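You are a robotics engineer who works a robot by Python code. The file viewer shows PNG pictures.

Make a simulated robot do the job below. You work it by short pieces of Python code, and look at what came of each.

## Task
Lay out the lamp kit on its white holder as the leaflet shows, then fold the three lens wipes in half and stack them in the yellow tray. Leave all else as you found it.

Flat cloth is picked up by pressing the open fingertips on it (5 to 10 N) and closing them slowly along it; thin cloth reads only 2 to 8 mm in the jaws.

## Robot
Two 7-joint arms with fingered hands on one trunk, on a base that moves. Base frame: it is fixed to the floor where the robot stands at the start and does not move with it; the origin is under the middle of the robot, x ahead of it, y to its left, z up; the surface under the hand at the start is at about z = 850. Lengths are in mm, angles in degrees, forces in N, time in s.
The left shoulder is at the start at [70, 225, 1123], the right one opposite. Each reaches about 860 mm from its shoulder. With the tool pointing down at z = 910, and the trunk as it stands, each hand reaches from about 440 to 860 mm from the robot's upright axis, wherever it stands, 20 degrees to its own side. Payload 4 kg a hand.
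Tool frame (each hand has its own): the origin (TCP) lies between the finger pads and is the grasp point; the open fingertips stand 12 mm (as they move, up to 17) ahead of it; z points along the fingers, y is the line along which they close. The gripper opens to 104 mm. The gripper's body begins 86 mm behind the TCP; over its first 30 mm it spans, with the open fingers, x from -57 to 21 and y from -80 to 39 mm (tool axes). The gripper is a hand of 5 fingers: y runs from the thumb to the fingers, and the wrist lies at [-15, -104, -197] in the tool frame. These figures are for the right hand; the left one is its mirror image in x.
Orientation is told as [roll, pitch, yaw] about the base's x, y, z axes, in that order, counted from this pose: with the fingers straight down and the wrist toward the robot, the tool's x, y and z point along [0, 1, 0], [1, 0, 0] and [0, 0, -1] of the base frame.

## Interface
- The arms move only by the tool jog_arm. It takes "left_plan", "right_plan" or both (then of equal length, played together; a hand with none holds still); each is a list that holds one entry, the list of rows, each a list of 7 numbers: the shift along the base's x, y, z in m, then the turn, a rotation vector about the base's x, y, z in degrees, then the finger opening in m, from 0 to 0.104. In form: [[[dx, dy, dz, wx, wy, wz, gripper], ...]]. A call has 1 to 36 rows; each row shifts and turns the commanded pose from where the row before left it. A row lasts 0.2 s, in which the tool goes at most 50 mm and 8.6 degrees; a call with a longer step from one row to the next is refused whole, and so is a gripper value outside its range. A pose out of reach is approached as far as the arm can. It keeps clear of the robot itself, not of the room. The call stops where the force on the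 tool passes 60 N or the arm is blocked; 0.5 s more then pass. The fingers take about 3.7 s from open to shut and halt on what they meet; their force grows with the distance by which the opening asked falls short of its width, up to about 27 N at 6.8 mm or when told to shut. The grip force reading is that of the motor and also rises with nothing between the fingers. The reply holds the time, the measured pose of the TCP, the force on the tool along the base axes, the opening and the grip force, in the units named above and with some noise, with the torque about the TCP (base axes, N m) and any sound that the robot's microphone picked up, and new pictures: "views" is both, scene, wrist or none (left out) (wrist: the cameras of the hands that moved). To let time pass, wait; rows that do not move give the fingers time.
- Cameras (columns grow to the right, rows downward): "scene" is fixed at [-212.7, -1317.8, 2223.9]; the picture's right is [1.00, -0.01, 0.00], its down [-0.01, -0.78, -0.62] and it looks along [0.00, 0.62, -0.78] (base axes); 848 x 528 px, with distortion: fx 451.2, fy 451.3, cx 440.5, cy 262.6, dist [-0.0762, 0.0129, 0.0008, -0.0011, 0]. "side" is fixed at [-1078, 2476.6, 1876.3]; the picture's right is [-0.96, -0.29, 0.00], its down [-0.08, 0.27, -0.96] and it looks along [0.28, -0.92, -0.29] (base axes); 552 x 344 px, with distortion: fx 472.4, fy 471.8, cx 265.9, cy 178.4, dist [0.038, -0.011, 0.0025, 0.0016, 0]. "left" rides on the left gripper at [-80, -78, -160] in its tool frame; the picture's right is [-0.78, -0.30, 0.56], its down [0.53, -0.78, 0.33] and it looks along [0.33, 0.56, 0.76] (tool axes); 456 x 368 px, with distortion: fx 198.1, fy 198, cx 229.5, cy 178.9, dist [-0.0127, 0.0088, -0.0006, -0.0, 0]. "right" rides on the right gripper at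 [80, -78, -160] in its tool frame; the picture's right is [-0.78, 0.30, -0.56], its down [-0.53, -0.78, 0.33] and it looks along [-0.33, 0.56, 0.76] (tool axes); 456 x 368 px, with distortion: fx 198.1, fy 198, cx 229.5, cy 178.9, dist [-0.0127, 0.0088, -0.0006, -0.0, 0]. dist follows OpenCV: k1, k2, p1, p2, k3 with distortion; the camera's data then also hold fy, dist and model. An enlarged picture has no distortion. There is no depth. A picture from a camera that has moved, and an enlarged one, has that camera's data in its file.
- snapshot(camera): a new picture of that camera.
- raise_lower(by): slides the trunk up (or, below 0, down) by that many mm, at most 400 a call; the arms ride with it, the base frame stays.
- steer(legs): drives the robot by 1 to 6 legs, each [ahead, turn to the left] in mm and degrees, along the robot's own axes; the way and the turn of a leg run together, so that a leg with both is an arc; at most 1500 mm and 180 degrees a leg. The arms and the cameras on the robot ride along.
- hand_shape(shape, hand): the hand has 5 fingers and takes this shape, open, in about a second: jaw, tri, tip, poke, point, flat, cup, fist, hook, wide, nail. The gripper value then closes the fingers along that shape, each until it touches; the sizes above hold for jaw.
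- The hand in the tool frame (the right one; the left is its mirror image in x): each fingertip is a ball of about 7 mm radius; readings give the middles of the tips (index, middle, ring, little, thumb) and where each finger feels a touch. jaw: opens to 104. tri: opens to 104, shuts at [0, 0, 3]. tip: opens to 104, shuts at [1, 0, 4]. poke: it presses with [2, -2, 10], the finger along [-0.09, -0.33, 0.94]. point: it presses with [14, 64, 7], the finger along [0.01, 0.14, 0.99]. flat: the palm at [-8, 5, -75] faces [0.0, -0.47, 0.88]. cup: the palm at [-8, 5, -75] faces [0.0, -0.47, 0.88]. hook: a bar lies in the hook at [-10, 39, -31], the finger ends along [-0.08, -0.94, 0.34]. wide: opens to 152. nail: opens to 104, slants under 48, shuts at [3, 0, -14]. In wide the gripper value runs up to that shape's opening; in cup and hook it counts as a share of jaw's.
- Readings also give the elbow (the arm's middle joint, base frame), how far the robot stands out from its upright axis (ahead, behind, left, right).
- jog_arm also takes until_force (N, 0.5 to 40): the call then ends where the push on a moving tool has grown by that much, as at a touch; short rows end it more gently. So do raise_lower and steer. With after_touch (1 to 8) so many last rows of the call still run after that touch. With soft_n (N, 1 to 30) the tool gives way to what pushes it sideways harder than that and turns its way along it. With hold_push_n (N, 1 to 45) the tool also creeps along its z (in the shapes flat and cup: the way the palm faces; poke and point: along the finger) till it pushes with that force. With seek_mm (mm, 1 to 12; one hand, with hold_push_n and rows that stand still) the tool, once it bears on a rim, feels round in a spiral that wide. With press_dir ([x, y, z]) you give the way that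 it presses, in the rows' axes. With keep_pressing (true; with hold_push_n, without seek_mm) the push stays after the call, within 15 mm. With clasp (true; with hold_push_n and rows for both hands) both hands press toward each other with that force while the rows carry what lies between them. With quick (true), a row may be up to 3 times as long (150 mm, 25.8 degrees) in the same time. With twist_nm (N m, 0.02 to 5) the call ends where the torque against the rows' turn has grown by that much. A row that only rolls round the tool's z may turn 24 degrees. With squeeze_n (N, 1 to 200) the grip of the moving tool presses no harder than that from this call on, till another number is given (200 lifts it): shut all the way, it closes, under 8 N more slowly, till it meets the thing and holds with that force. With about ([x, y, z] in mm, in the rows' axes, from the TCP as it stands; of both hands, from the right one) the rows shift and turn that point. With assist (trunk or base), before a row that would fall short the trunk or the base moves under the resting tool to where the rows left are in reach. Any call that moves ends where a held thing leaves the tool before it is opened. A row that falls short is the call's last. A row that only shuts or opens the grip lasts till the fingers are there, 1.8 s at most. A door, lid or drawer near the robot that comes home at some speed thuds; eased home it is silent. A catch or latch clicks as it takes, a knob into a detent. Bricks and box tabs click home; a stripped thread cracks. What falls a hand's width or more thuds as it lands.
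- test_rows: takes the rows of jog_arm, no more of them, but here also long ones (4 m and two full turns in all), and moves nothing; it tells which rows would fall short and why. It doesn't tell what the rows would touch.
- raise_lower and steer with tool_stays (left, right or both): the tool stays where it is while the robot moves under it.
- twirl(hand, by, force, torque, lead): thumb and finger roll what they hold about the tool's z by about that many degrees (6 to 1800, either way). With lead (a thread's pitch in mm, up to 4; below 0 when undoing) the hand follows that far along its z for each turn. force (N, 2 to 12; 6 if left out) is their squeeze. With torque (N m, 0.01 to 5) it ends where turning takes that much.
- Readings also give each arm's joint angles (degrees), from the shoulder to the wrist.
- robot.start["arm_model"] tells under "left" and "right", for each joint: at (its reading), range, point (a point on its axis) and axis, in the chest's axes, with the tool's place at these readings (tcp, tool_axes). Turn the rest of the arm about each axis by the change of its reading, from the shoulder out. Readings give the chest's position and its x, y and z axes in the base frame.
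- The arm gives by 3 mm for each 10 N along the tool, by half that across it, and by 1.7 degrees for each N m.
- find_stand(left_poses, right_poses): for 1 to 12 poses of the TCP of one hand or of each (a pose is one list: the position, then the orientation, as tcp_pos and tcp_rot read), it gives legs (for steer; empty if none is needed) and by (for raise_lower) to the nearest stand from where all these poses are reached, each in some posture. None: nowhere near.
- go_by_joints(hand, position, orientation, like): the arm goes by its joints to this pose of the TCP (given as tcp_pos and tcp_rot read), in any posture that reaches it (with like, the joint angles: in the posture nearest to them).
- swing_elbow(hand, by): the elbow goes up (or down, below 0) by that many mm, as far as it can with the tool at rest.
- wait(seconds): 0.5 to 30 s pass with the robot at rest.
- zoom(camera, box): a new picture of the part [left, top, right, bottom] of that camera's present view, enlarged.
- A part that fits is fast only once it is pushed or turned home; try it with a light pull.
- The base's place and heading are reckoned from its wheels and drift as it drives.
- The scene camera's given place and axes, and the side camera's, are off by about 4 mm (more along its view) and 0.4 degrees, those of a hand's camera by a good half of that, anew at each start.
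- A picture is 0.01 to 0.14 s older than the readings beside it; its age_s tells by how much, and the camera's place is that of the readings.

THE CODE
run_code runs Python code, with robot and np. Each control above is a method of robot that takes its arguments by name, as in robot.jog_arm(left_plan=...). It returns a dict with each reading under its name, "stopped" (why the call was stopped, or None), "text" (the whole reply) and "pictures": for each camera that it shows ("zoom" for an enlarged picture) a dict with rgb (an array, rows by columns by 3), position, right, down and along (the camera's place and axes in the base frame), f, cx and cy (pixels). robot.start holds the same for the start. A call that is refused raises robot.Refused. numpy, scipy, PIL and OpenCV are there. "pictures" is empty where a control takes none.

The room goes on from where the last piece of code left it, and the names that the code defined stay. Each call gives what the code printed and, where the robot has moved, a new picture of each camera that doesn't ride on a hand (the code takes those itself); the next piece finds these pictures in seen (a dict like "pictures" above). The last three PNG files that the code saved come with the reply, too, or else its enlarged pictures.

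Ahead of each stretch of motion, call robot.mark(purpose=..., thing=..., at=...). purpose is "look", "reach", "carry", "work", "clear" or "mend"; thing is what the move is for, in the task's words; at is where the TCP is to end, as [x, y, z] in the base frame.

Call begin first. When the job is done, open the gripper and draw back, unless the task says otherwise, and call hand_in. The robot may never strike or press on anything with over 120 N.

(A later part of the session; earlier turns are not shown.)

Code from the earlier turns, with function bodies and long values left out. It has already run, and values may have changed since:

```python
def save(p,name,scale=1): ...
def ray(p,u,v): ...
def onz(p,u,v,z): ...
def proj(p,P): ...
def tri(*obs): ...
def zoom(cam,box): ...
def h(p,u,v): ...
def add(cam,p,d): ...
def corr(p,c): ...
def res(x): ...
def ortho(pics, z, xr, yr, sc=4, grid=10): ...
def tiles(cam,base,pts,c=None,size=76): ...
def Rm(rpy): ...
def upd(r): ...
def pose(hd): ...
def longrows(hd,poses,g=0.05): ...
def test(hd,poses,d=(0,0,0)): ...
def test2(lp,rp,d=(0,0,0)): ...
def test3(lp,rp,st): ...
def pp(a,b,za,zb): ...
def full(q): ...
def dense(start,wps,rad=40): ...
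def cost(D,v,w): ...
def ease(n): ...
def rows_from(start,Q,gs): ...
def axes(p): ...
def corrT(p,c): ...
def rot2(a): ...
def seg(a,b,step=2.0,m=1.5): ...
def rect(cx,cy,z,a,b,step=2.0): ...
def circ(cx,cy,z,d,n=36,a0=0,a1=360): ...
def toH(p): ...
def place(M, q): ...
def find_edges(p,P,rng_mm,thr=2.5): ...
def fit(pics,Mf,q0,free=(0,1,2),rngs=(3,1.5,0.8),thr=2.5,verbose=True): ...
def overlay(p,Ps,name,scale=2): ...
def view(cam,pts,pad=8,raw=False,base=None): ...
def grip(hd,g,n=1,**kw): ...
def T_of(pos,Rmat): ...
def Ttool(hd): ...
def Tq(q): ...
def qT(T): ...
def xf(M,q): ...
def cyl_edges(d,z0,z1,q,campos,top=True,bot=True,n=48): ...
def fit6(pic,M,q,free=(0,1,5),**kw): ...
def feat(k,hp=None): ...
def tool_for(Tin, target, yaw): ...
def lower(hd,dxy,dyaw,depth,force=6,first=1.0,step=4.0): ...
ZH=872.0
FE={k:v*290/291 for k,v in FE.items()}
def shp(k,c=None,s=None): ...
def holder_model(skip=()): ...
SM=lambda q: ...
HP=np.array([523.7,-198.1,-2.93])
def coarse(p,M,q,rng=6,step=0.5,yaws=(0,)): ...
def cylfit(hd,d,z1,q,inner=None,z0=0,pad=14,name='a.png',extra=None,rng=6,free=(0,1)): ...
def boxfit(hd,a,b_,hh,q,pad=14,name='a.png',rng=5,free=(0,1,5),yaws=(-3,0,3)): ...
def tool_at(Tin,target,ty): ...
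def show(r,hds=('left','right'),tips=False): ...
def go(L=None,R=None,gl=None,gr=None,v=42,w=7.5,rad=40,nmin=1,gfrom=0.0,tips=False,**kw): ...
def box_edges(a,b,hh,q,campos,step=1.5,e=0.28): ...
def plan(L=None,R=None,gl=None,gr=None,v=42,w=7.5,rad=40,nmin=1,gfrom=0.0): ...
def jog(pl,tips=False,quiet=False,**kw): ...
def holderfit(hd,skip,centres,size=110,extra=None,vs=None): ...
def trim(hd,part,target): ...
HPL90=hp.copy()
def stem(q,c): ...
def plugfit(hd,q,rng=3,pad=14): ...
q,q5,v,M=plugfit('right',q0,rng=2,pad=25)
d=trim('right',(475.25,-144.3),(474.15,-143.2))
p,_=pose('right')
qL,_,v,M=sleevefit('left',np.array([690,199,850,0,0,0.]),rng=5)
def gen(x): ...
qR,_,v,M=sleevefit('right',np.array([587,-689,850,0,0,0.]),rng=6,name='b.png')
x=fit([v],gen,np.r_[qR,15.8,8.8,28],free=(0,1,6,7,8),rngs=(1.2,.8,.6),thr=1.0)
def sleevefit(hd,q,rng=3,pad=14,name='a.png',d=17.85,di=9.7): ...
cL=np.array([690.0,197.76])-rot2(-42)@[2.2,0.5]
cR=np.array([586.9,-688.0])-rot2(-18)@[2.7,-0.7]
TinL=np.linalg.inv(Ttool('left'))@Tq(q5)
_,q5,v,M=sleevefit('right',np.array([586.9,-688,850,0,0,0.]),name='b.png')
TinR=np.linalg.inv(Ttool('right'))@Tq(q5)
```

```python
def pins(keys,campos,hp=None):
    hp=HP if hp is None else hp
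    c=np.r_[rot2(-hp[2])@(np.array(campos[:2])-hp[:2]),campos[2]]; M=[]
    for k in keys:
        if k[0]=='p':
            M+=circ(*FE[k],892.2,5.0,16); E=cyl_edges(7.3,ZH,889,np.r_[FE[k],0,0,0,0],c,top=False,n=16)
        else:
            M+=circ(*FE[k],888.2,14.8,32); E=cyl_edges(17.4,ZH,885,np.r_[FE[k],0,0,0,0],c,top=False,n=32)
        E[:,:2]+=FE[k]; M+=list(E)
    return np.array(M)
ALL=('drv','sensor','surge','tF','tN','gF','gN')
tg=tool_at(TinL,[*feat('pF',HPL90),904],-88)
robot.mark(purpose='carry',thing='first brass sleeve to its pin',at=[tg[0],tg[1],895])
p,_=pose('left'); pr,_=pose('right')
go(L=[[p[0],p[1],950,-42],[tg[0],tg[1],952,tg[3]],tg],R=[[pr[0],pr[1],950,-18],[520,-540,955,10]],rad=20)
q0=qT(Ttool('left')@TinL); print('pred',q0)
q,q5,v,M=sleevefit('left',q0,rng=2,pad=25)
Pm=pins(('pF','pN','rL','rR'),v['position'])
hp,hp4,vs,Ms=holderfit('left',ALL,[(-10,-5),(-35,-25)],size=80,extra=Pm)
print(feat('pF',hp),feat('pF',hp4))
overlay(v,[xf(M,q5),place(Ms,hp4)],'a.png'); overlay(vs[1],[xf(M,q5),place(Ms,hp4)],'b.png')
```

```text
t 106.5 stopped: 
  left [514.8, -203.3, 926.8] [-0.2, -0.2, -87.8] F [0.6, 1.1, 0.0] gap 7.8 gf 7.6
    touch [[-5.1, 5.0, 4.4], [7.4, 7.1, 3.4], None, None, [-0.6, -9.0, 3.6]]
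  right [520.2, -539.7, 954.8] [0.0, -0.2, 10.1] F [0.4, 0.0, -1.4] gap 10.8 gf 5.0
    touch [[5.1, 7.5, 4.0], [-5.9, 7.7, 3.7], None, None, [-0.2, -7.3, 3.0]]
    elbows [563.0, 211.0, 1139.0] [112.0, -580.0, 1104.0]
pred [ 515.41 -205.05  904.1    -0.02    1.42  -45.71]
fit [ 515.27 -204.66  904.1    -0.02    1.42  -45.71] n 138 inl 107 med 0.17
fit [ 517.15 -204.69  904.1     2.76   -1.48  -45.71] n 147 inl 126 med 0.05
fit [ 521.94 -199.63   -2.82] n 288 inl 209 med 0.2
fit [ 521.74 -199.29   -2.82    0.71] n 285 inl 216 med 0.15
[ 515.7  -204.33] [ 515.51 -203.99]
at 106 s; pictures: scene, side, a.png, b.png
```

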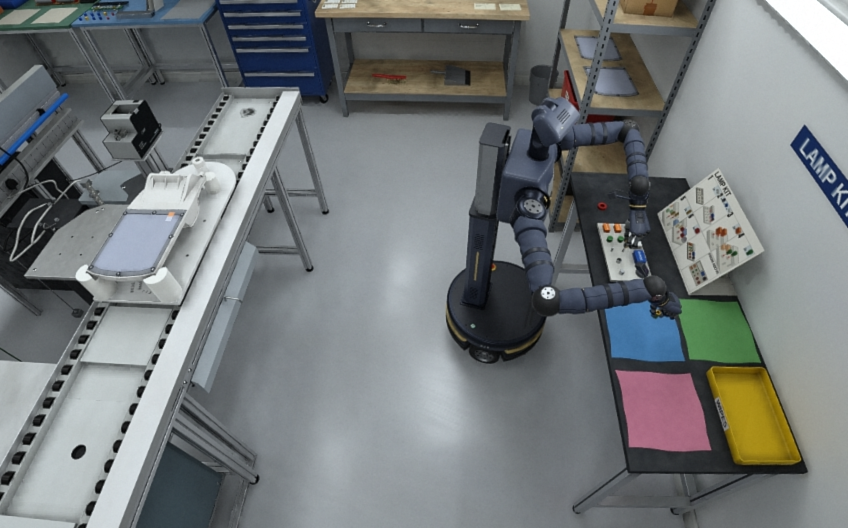

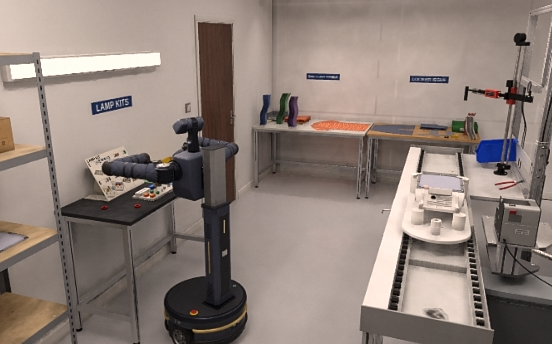

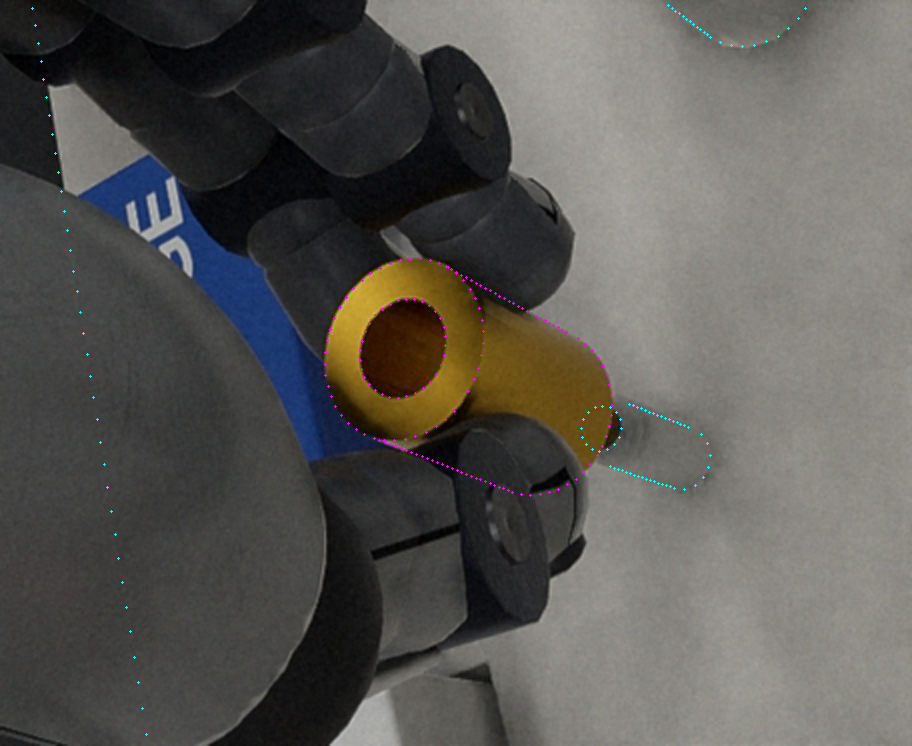

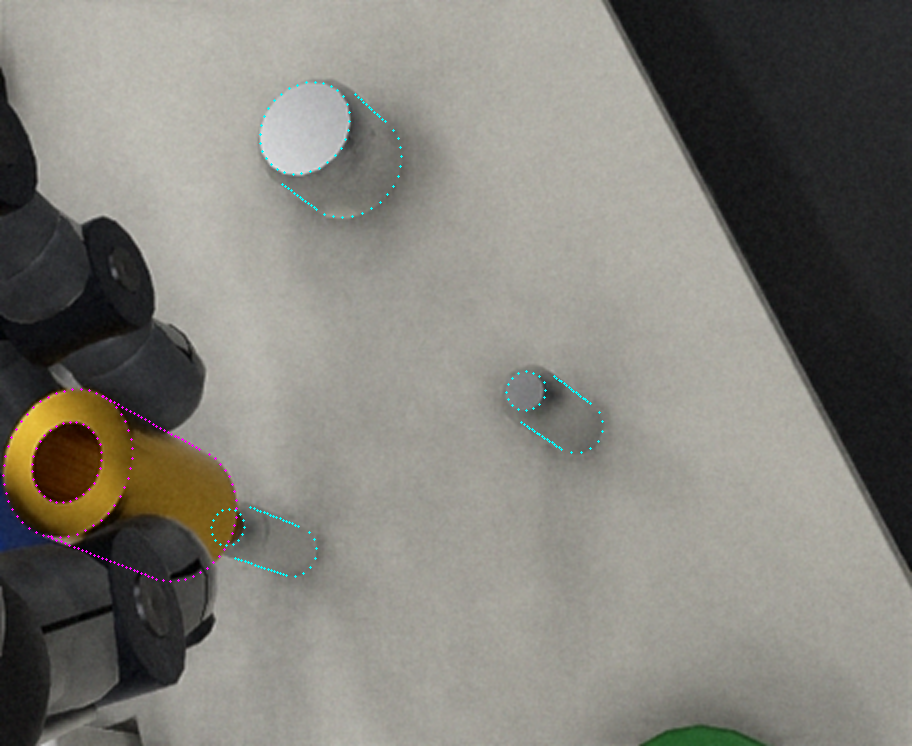

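```python
ax=Tq(q5)[:3,2]; d=trim('left',q5[:3]+6*ax,(feat('pF',hp)+feat('pF',hp4))/2); print(d,ax)
r=lower('left',d,0.0,33.3,first=3,force=5)
v=view('left',xf(M,q5),pad=25); save(v,'a.png',2)
```

```text
[-1.32  0.44] [-0.05 -0.02  1.  ]
t 108.7 stopped: 
  left [513.5, -203.0, 894.4] [-0.1, -0.3, -87.8] F [0.6, 2.2, 1.1] gap 9.2 gf 6.6
    touch [[-4.7, 5.9, 4.0], [5.8, 7.2, 3.4], None, None, [1.0, -9.3, 2.6]]
at 109 s; pictures: scene, side, a.png
```

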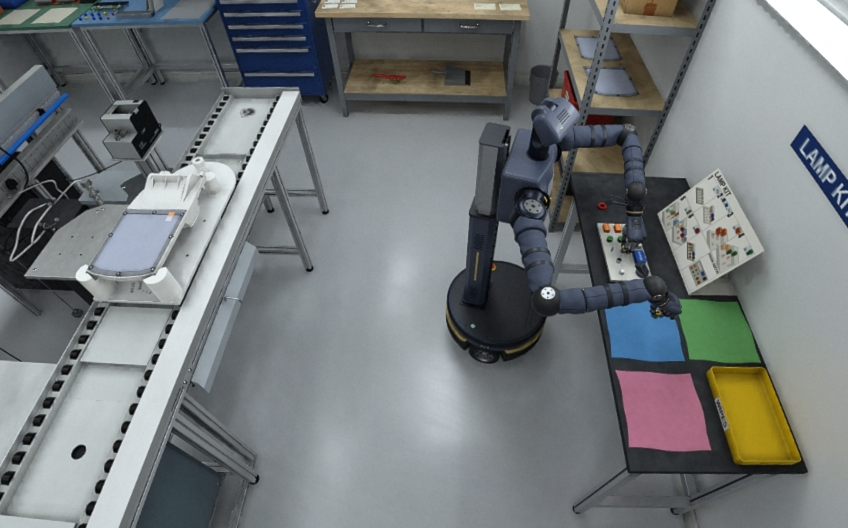

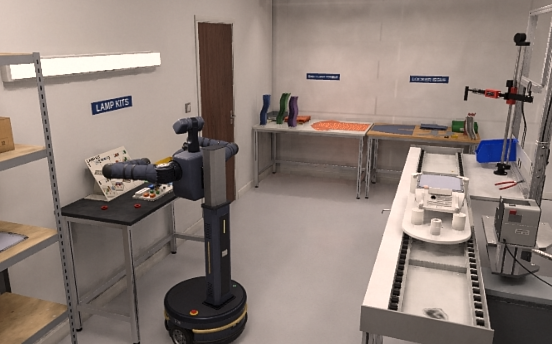

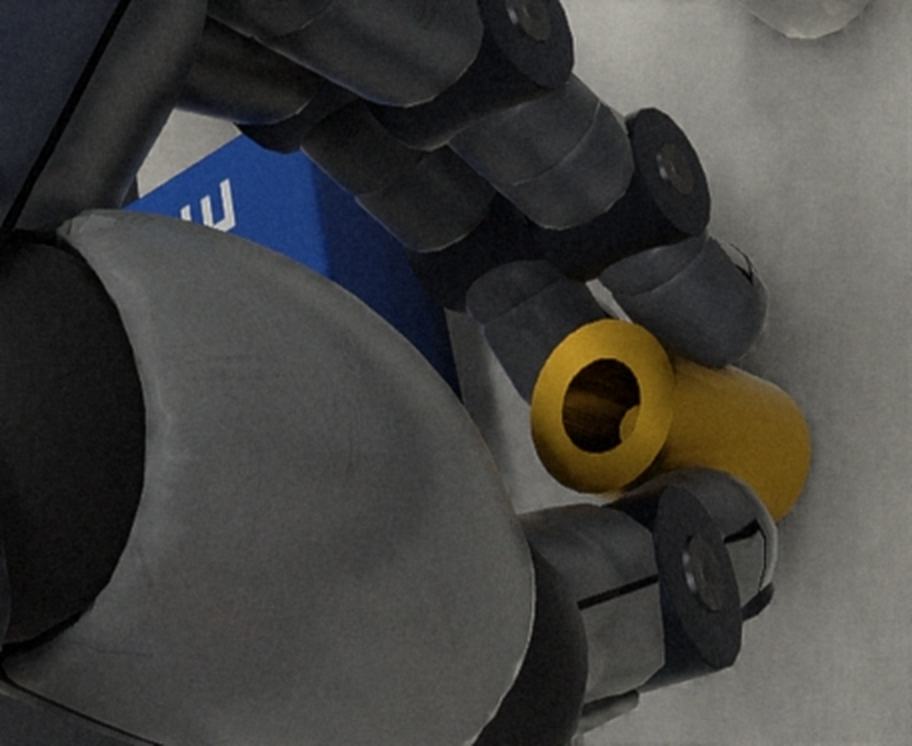

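```python
robot.mark(purpose='clear',thing='first brass sleeve',at=[514,-203,945])
grip('left',28)
HPR80=HP+[-0.45,2.2,0]
tg=tool_at(TinR,[*feat('pN',HPR80),904],78)
robot.mark(purpose='carry',thing='second brass sleeve to its pin',at=[tg[0],tg[1],894])
p,_=pose('left')
go(L=[[p[0],p[1],948,-88],[665,120,945,-35],[678,147,905,-30]],R=[[500,-420,955,30],[tg[0],tg[1],953,tg[3]],tg],gl=52,rad=24,gfrom=0.25)
q0=qT(Ttool('right')@TinR); print('pred',q0)
q,q5,v,M=sleevefit('right',q0,rng=2,pad=25)
Pm=pins(('pN','rL','rR'),v['position'])
b=robot.snapshot(camera='right')['pictures']['right']; save(b,'c.png',2)
hp,hp4,vs,Ms=holderfit('right',ALL,[(-45,-55),(-51,-15)],size=70,extra=Pm)
print(feat('pN',hp),feat('pN',hp4))
overlay(v,[xf(M,q5),place(Ms,hp)],'a.png'); overlay(vs[0],[xf(M,q5),place(Ms,hp)],'b.png')
```

```text
t 110.2 stopped: 
  left [513.6, -203.2, 893.9] [-0.1, -0.2, -87.8] F [1.0, 2.2, 0.1] gap 26.9 gf 0.1
    tips [[-9.4, 20.9, 3.8], [8.6, 21.0, 4.2], [24.9, -6.1, -56.9], [36.7, -7.7, -63.5], [0.0, -21.9, 2.8]]
t 113.3 stopped: 
  left [678.2, 146.6, 906.1] [-0.1, 0.0, -29.8] F [0.7, 1.5, 0.3] gap 52.6 gf 0.1
  right [470.9, -199.5, 925.6] [-0.1, -0.1, 78.0] F [0.1, -1.9, -0.3] gap 11.4 gf 5.4
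    touch [[4.8, 8.2, 3.4], [-6.1, 6.9, 3.4], None, None, [-0.1, -7.7, 3.6]]
    elbows [407.0, 458.0, 1126.0] [259.0, -531.0, 1065.0]
pred [ 471.28 -198.04  903.6    -0.44    0.56   95.7 ]
fit [ 471.76 -196.62  903.6    -0.44    0.56   95.7 ] n 126 inl 110 med 0.09
fit [ 470.77 -197.    903.6     1.68    1.06   95.7 ] n 140 inl 128 med 0.03
fit [ 522.25 -195.41   -2.68] n 142 inl 112 med 0.12
fit [ 521.97 -195.63   -2.84    0.8 ] n 141 inl 115 med 0.11
[ 471.07 -198.02] [ 470.78 -198.1 ]
at 113 s; pictures: scene, side, c.png, a.png, b.png
```

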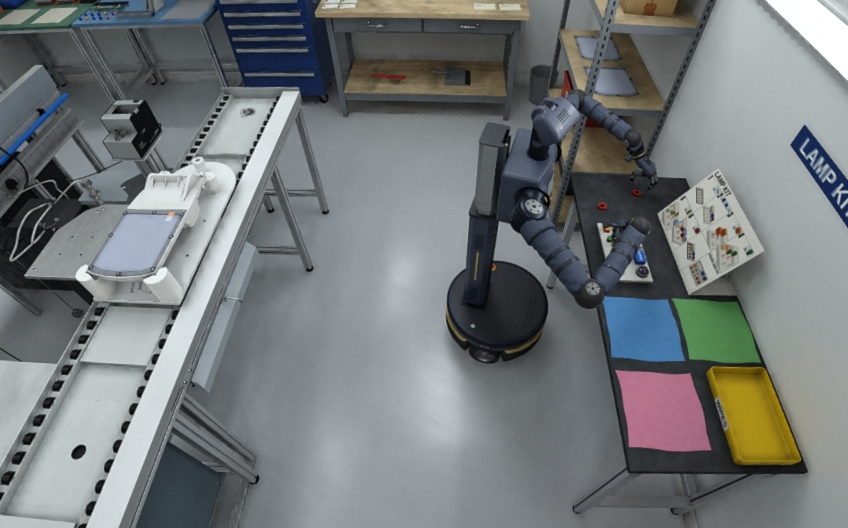

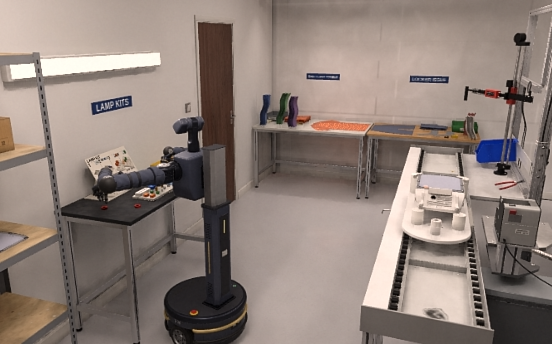

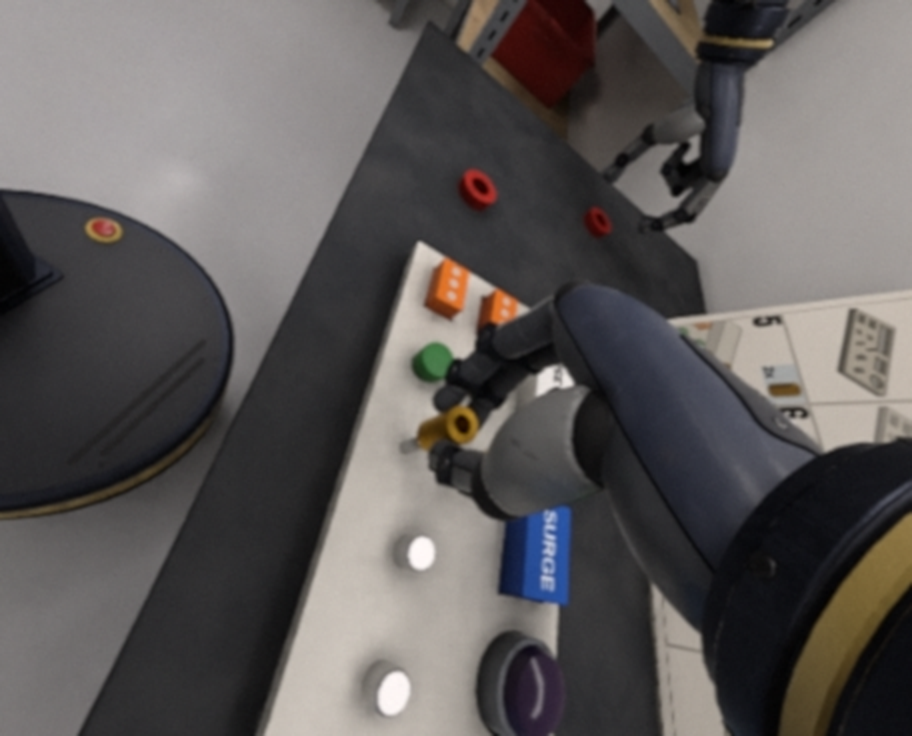

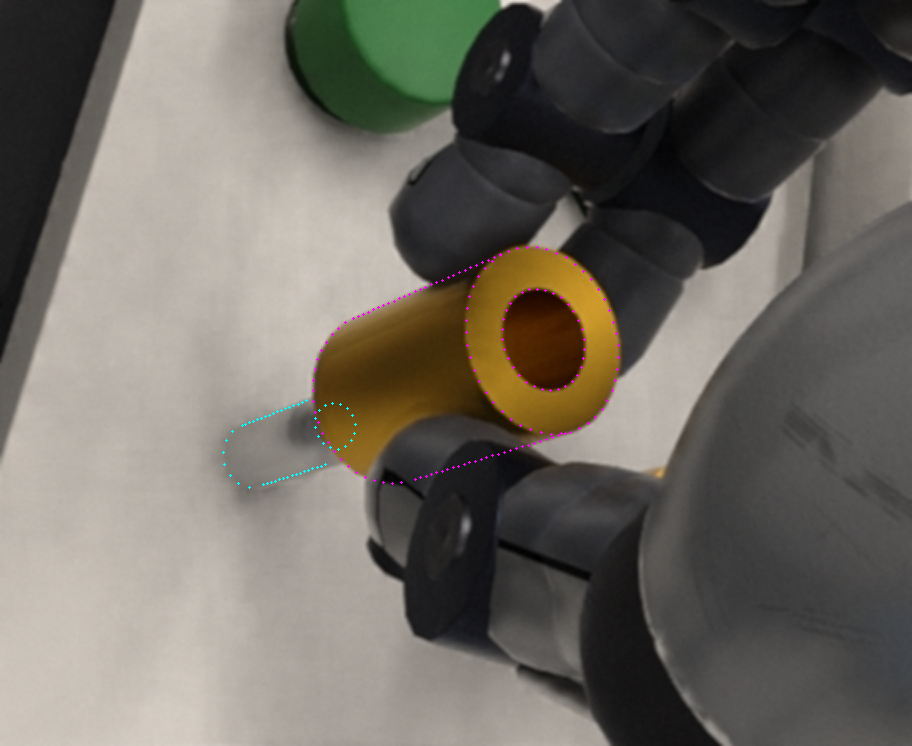

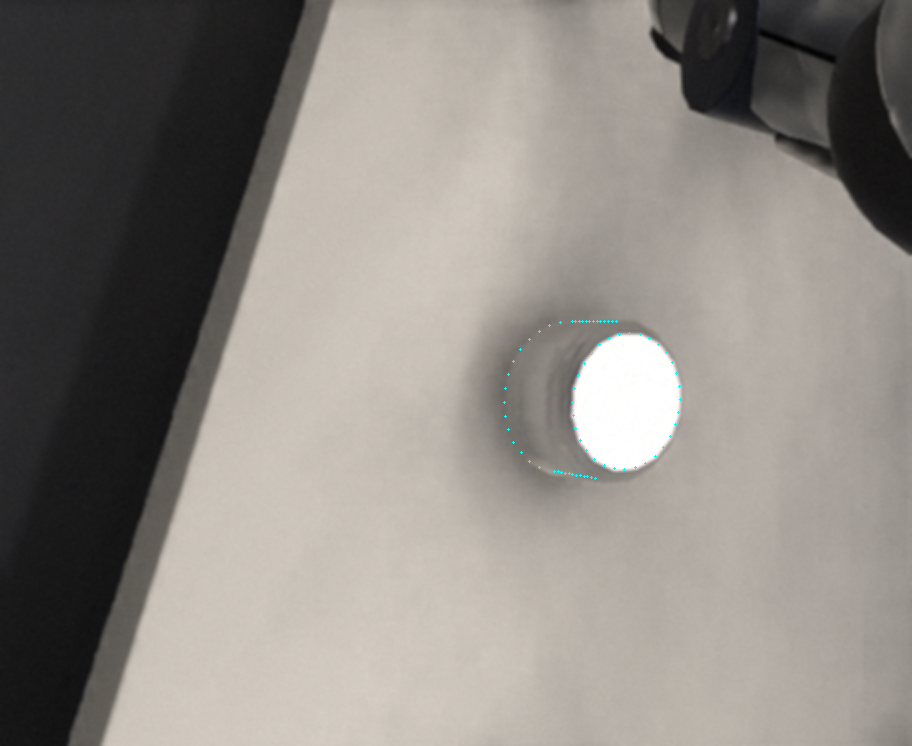

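```python
ax=Tq(q5)[:3,2]; d=trim('right',q5[:3]+6*ax,(feat('pN',hp)+feat('pN',hp4))/2); print(d,ax)
r=lower('right',d,0.0,33,first=3,force=5)
v=view('right',xf(M,q5),pad=25); save(v,'a.png',2)
def ringfit(hd,q,rng=3,pad=14,name='a.png',d=35.8,di=19.8,hh=13):
    q,v,M=cylfit(hd,d,hh,q,inner=di,rng=rng,pad=pad,name=name)
    q5=fit6(v,M,q,free=(0,1,3,4),rngs=(1.2,.8,.6),thr=1.2); overlay(v,[xf(M,q5)],name); return q,q5,v,M
qL,_,v,M=ringfit('left',np.array([678,147,850,0,0,0.]),rng=5,name='b.png')
def gen(x):
    P=M.copy();inn=np.hypot(P[:,0],P[:,1])<13;P[~inn,:2]*=x[6]/35.8;P[inn,:2]*=x[7]/19.8;P[:,2]*=x[8]/13;return xf(P,x)
x=fit([v],gen,np.r_[qL,35.8,19.8,13],free=(0,1,6,7,8),rngs=(2,1.2,.8,.6),thr=1.0); overlay(v,[gen(x)],'b.png')
```

```text
[-0.3  -1.11] [0.03 0.02 1.  ]
t 115.6 stopped: 
  right [470.8, -200.5, 893.4] [-0.1, -0.1, 77.9] F [-3.2, -1.3, 2.5] gap 10.2 gf 5.6
    touch [[4.5, 8.4, 4.5], [-5.9, 5.9, 4.5], None, None, [0.5, -7.9, 3.4]]
fit [678.51 146.   850.     0.     0.     0.  ] n 126 inl 123 med 0.07
fit [678.6  145.99 850.    -0.11  -0.45   0.  ] n 126 inl 123 med 0.06
fit [678.56 146.02 850.     0.     0.     0.    35.88  20.1   12.91] n 126 inl 124 med 0.03
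at 116 s; pictures: scene, side, a.png, b.png
```

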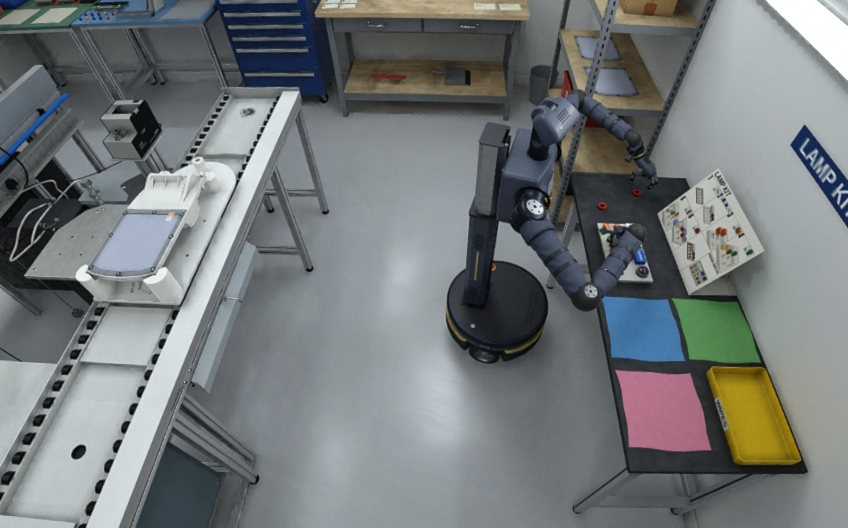

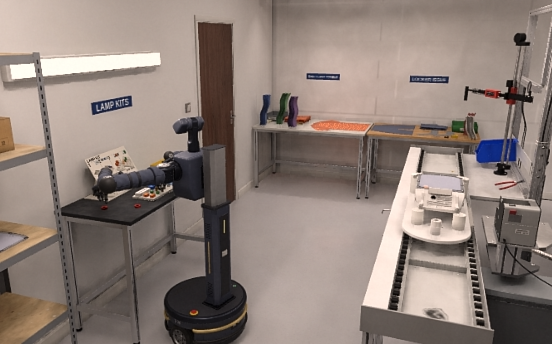

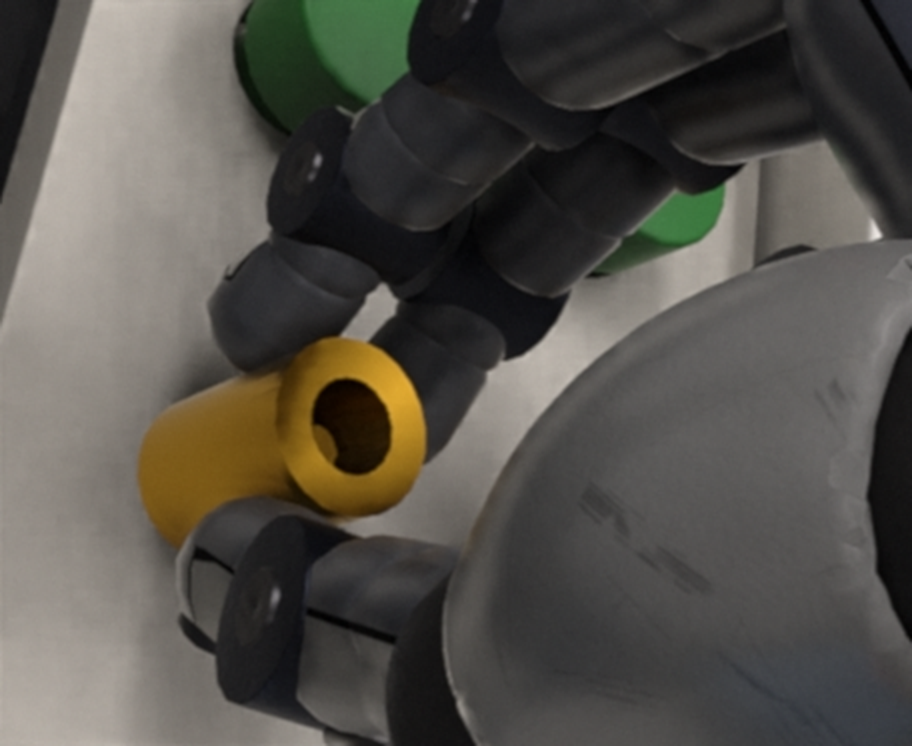

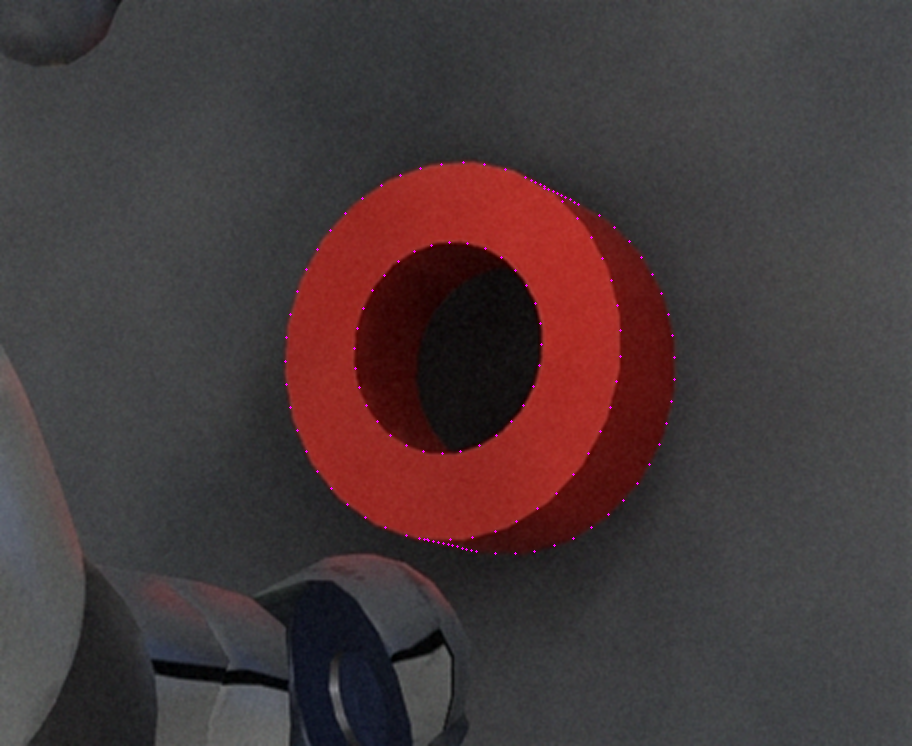

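```python
def ringfit(hd,q,rng=3,pad=14,name='a.png',d=35.9,di=20.1,hh=12.95):
    q,v,M=cylfit(hd,d,hh,q,inner=di,rng=rng,pad=pad,name=name)
    q5=fit6(v,M,q,free=(0,1,3,4),rngs=(1.2,.8,.6),thr=1.2); overlay(v,[xf(M,q5)],name); return q,q5,v,M
robot.mark(purpose='clear',thing='second brass sleeve',at=[471,-200,945])
grip('right',28)
robot.mark(purpose='reach',thing='first red ring',at=[678,146,863])
cL=np.array([678.55,146.0])-rot2(-30)@[1.0,0.4]
p,_=pose('right')
go(L=[[*cL,885,-30],[*cL,863.3,-30]],R=[[p[0],p[1],945,78]],gl=48,v=18)
r=grip('left',0,squeeze_n=8)
_,q5,v,M=ringfit('left',np.array([678.5,146,850,0,0,0.]))
TinL=np.linalg.inv(Ttool('left'))@Tq(q5); print(qT(TinL))
```

```text
t 117.1 stopped: 
  right [470.8, -200.5, 892.5] [-0.1, -0.1, 77.9] F [-1.6, -0.5, 1.2] gap 28.5 gf 0.0
    tips [[9.2, 21.1, 3.9], [-9.5, 20.9, 3.6], [-25.6, -6.8, -57.7], [-37.1, -8.3, -63.9], [0.2, -22.8, 3.4]]
t 118.5 stopped: 
  left [677.8, 146.2, 863.6] [-0.1, 0.0, -29.8] F [1.4, 2.1, 0.1] gap 48.2 gf 0.0
  right [470.9, -200.6, 944.5] [0.0, -0.1, 77.9] F [-0.6, -0.5, 0.1] gap 28.7 gf 0.1
    elbows [411.0, 456.0, 1118.0] [261.0, -531.0, 1070.0]
t 120.2 stopped: 
  left [677.6, 146.2, 863.9] [-0.1, 0.0, -29.8] F [1.3, 2.1, 0.2] gap 25.5 gf 5.9
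    tips [[-8.7, 19.5, 3.5], [9.4, 20.6, 3.4], [25.1, -6.8, -60.1], [36.3, -7.7, -65.7], [1.9, -23.6, 3.1]]
    touch [[-7.9, 13.8, 4.5], [6.4, 15.4, 4.0], None, None, [0.4, -17.6, 3.8]]
fit [679.09 146.15 850.     0.     0.     0.  ] n 106 inl 67 med 0.2
fit [678.3  146.78 850.     2.32   2.47   0.  ] n 115 inl 91 med 0.14
[  0.32   0.88 -13.9    2.4    2.42  29.8 ]
at 120 s; pictures: scene, side, a.png
```

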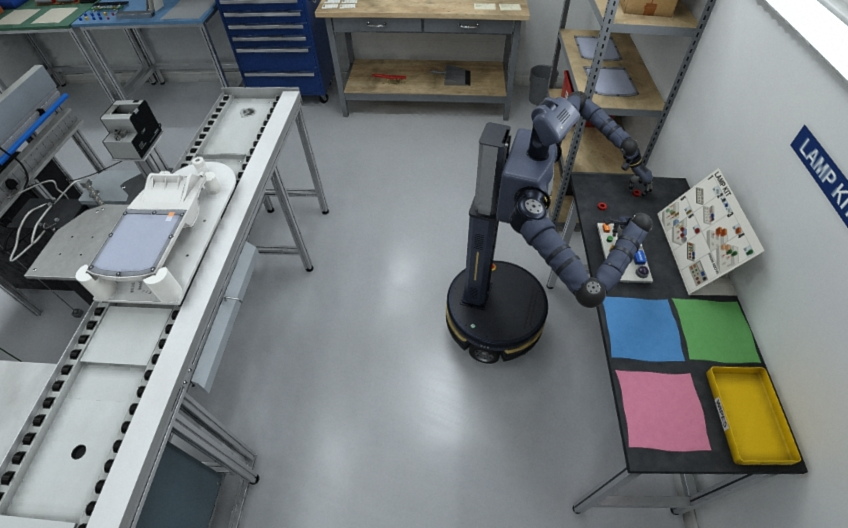

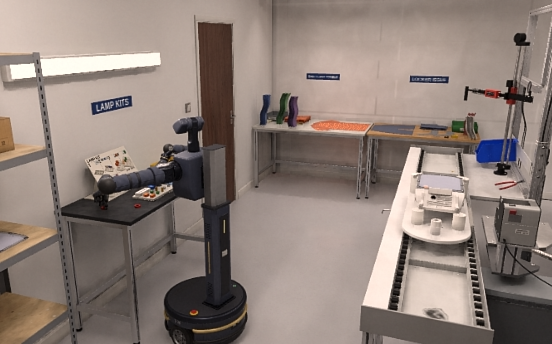

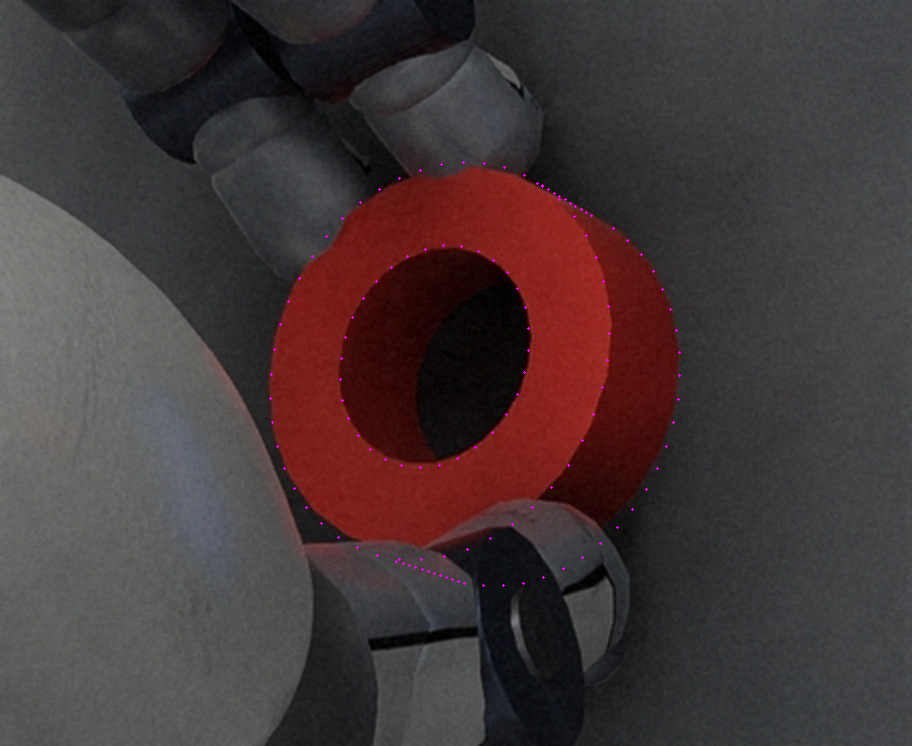

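```python
robot.mark(purpose='reach',thing='second red ring',at=[500,63,863])
p,_=pose('left')
go(L=[[p[0],p[1],915,-30],[690,150,950,-35]],R=[[496,35,945,62],[500.5,64,903,60]],gr=50,rad=28,v=36)
q0=qT(Ttool('left')@TinL); print('pred',q0)
q,q5,v,M=ringfit('left',q0,rng=2); q6=fit6(v,M,q5,free=(0,1,2,3,4),rngs=(1.2,.8,.6),thr=1.2); overlay(v,[xf(M,q6)],'a.png')
print(qT(np.linalg.inv(Ttool('left'))@Tq(q6)))
qR,_,v,M=ringfit('right',np.array([500.5,64,850,0,0,0.]),rng=5,name='b.png')
```

```text
t 122.8 stopped: 
  left [689.7, 149.8, 950.3] [-0.1, 0.0, -35.0] F [0.1, 2.0, -0.5] gap 25.3 gf 5.4
    touch [[-8.3, 13.8, 4.0], [6.8, 13.8, 3.8], None, None, [-1.3, -16.6, 2.5]]
  right [499.7, 64.2, 902.5] [-0.1, 0.0, 60.2] F [0.0, -1.9, 1.3] gap 49.1 gf 0.1
    elbows [410.0, 457.0, 1130.0] [408.0, -338.0, 1068.0]
pred [690.45 150.32 936.4    2.32   2.47  -5.2 ]
fit [690.3  150.43 936.4    2.32   2.47  -5.2 ] n 105 inl 71 med 0.17
fit [690.26 150.49 936.4    3.07   2.98  -5.2 ] n 104 inl 75 med 0.14
fit [694.29 151.6  931.21   5.59   0.69  -5.2 ] n 108 inl 88 med 0.08
[  2.73   4.14 -19.08   5.68   0.64  29.8 ]
fit [500.68  63.94 850.     0.     0.     0.  ] n 123 inl 119 med 0.06
fit [500.79  63.98 850.     0.21  -0.57   0.  ] n 124 inl 120 med 0.06
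at 123 s; pictures: scene, side, a.png, b.png
```

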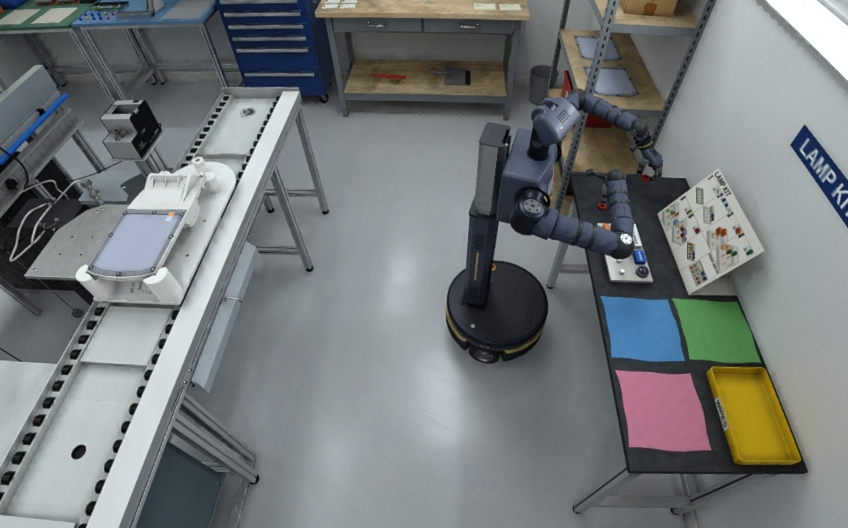

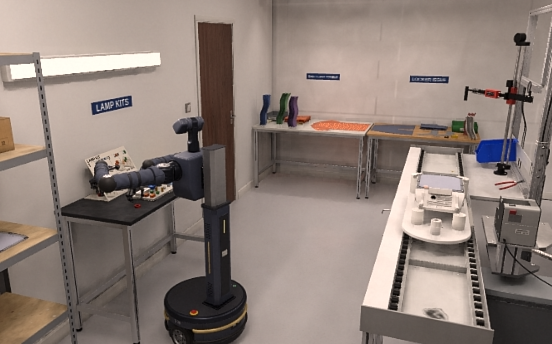

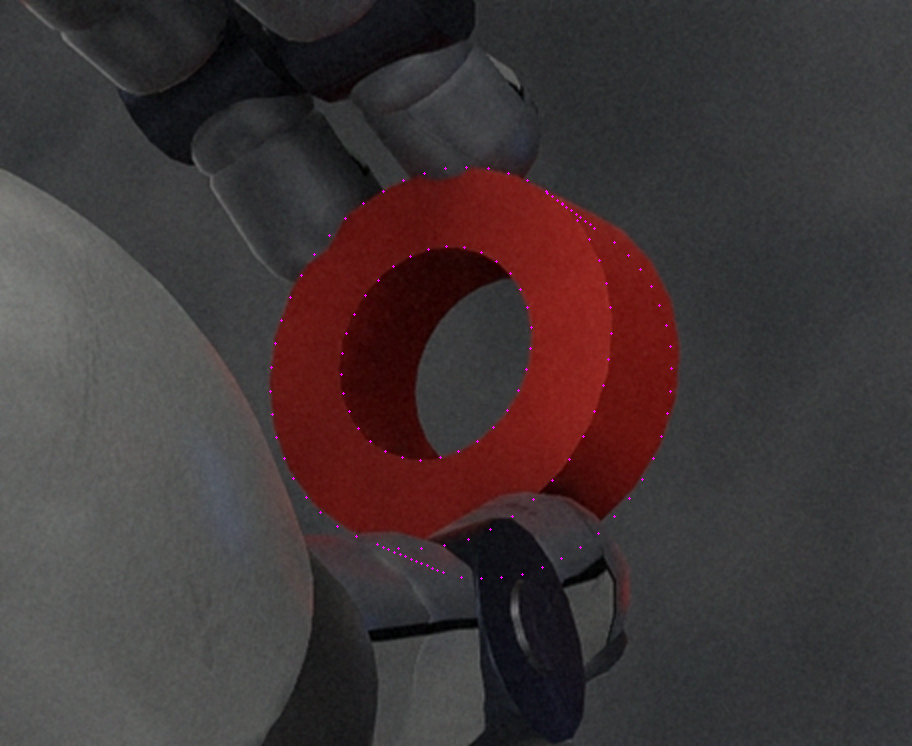

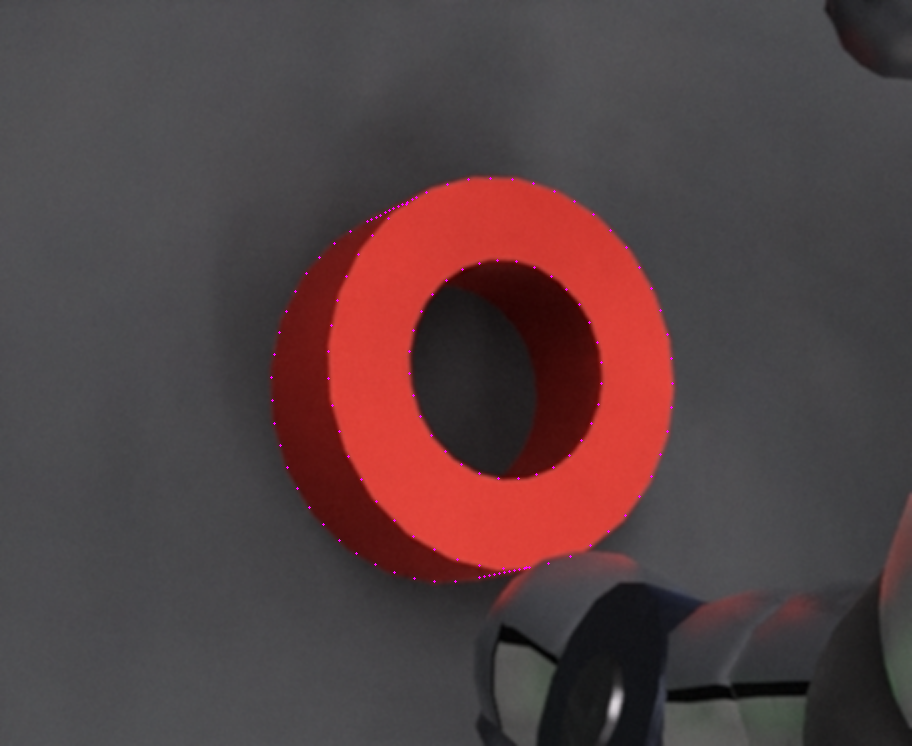

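```python
def ring_model(q,campos,d=35.9,di=20.1,hh=12.95):
    c=np.linalg.inv(Tq(q))@np.r_[campos,1]; a=np.degrees(np.arctan2(c[1],c[0]))
    return np.r_[cyl_edges(d,0,hh,q,campos,n=72),circ(0,0,hh,di,48),circ(0,0,0,di,20,a+180-50,a+180+50)]
def score(p,P):
    i,E,n,k=find_edges(p,P,0.6,1.5); r=((proj(p,P[i,:3])-E)*n).sum(1)/k; return float(np.exp(-0.5*(r/0.12)**2).sum())
def ringfit6(hd,q0,name='a.png',pad=14,v=None):
    if v is None: v=view(hd,xf(ring_model(q0,pose(hd)[0]+[0,0,200]),q0),pad=pad)
    best=[]
    top=Tq(q0)@[0,0,11,1]
    for rx in(-8,0,8):
        for ry in(-8,0,8):
            q=np.array(q0,float);q[3:5]=rx,ry;q[:3]=top[:3]-Rm(q[3:])@[0,0,11]
            M=ring_model(q,v['position']); q=fit6(v,M,q,free=(0,1,3,4),rngs=(1.5,1),thr=1.5,verbose=False)
            q=fit6(v,M,q,free=(0,1,2,3,4),rngs=(.8,.5),thr=1.5,verbose=False); best.append((score(v,xf(M,q)),q))
    best.sort(key=lambda t:-t[0]); q=best[0][1]; M=ring_model(q,v['position'])
    for b in best[:3]: print(round(b[0]),b[1])
    overlay(v,[xf(M,q)],name); return q,v,M
q,v,M=ringfit6('left',q0); print(qT(np.linalg.inv(Ttool('left'))@Tq(q)))
save(view('side',xf(M,q),pad=10),'b.png',1.5); save(view('scene',xf(M,q),pad=10),'c.png')
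```

```text
98 [691.69 150.22 935.07   2.34   1.07  -5.2 ]
93 [692.07 150.25 934.53   2.14   0.84  -5.2 ]
88 [691.72 150.11 935.08   1.94   0.93  -5.2 ]
[  1.39   1.51 -15.22   2.43   1.02  29.8 ]
at 123 s; pictures: a.png, b.png, c.png
```

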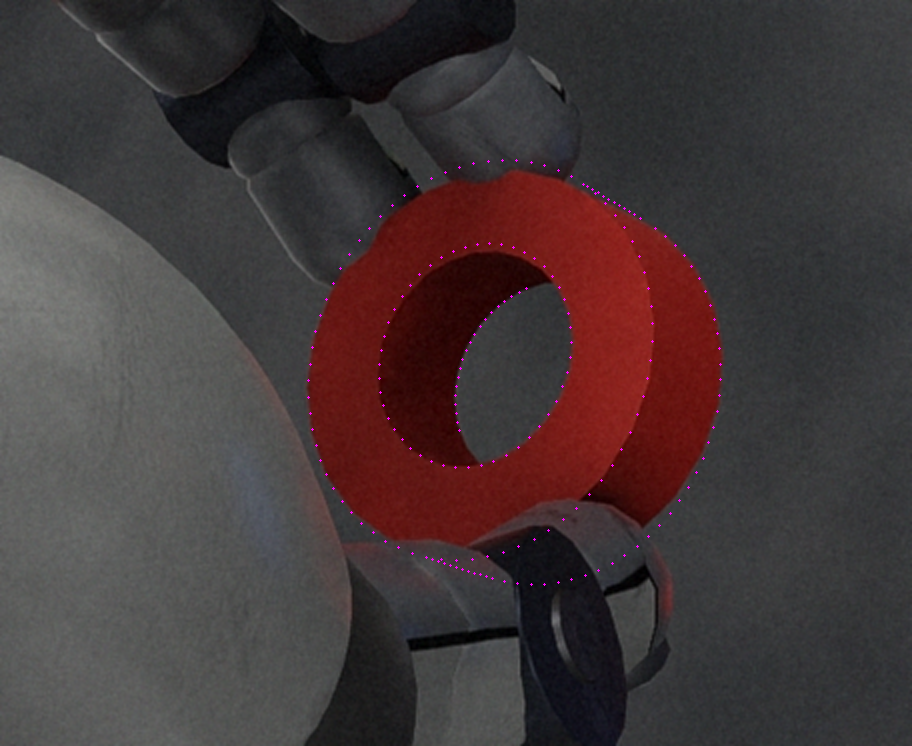

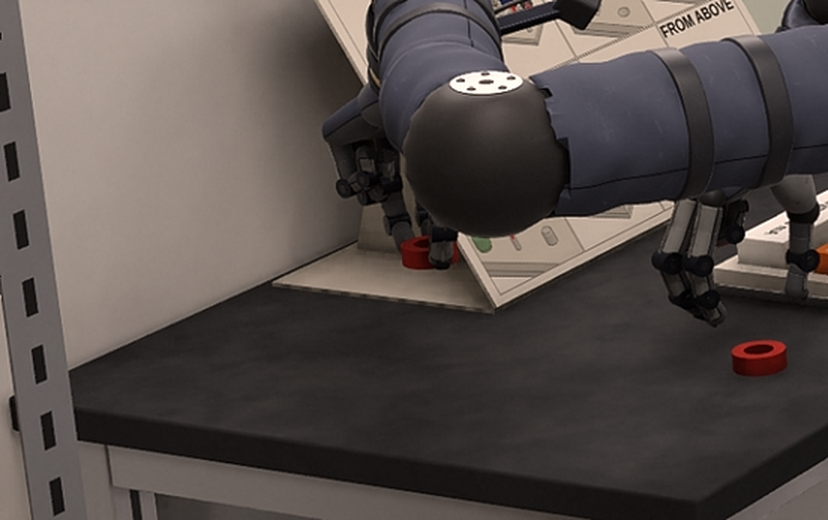

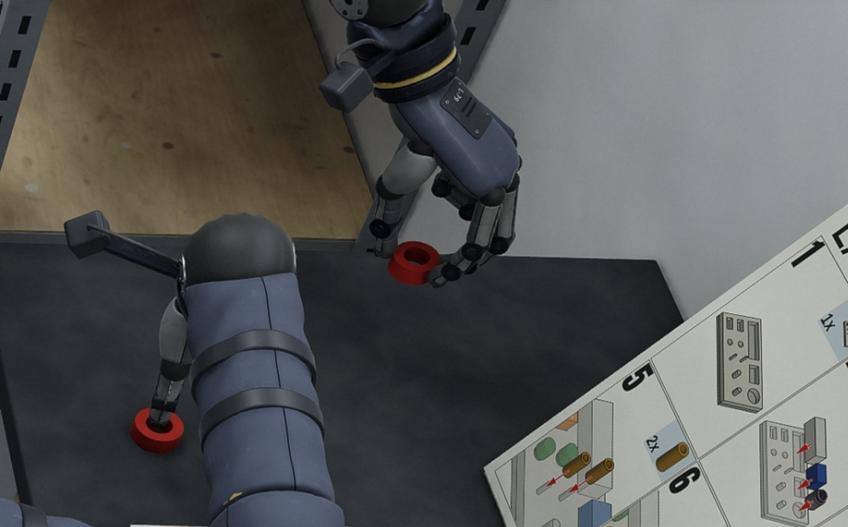

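```python
def ringfit_oval(hd,q0,name='a.png',pad=14,free=(0,1,3,4,6)):
    yaw=pose(hd)[1][2]; q=np.r_[q0[:3],0,0,yaw,0.97]
    b=robot.snapshot(camera=hd)['pictures'][hd]; M=ring_model(q[:6],b['position']); v=view(hd,xf(M,q[:6]),pad=pad,base=b)
    def gen(x):
        P=M.copy();P[:,0]*=x[6];return xf(P,x[:6])
    q[:6]=coarse(v,M*[0.97,1,1,1,1,1],q[:6],2)
    x=fit([v],gen,q,free=free,rngs=(1.5,1,.6),thr=1.5); overlay(v,[gen(x)],name); return x,v,gen(x)
x,v,P=ringfit_oval('left',q0,name='b.png')
TinL=np.linalg.inv(Ttool('left'))@Tq(x[:6]); print(qT(TinL))
cR=np.array([500.7,63.95])-rot2(60)@[1.2,-0.5]
go(R=[[*cR,885,60],[*cR,863.6,60]],gr=46,v=18)
r=grip('right',0,squeeze_n=6)
x,v,P=ringfit_oval('right',np.array([500.7,64,850,0,0,0.]))
TinR=np.linalg.inv(Ttool('right'))@Tq(x[:6]); print(qT(TinR))
```

```text
fit [691.12 149.74 936.4    0.75  -1.65 -35.     0.92] n 185 inl 176 med 0.07
[  1.2    0.79 -13.9    0.85  -1.65  -0.  ]
t 124.2 stopped: 
  right [499.4, 63.7, 862.6] [-0.1, 0.0, 60.2] F [-0.4, -0.7, 2.8] gap 46.2 gf 0.0
    elbows [410.0, 457.0, 1130.0] [402.0, -339.0, 1044.0]
t 125.7 stopped: 
  right [499.3, 63.6, 862.8] [-0.1, 0.0, 60.2] F [-0.4, -0.7, 2.7] gap 30.0 gf 5.7
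    tips [[9.3, 20.1, 4.6], [-8.9, 21.1, 4.0], [-25.0, -6.6, -59.4], [-36.1, -8.6, -65.1], [0.2, -23.3, 3.5]]
    touch [[6.5, 14.9, 4.3], [-7.4, 15.2, 3.0], None, None, [-0.8, -17.5, 3.2]]
fit [501.49  65.24 850.    -0.16   1.15  60.2    0.97] n 183 inl 170 med 0.07
[  2.51  -1.06 -12.8   -0.06   1.15   0.  ]
at 126 s; pictures: scene, side, b.png, a.png
```

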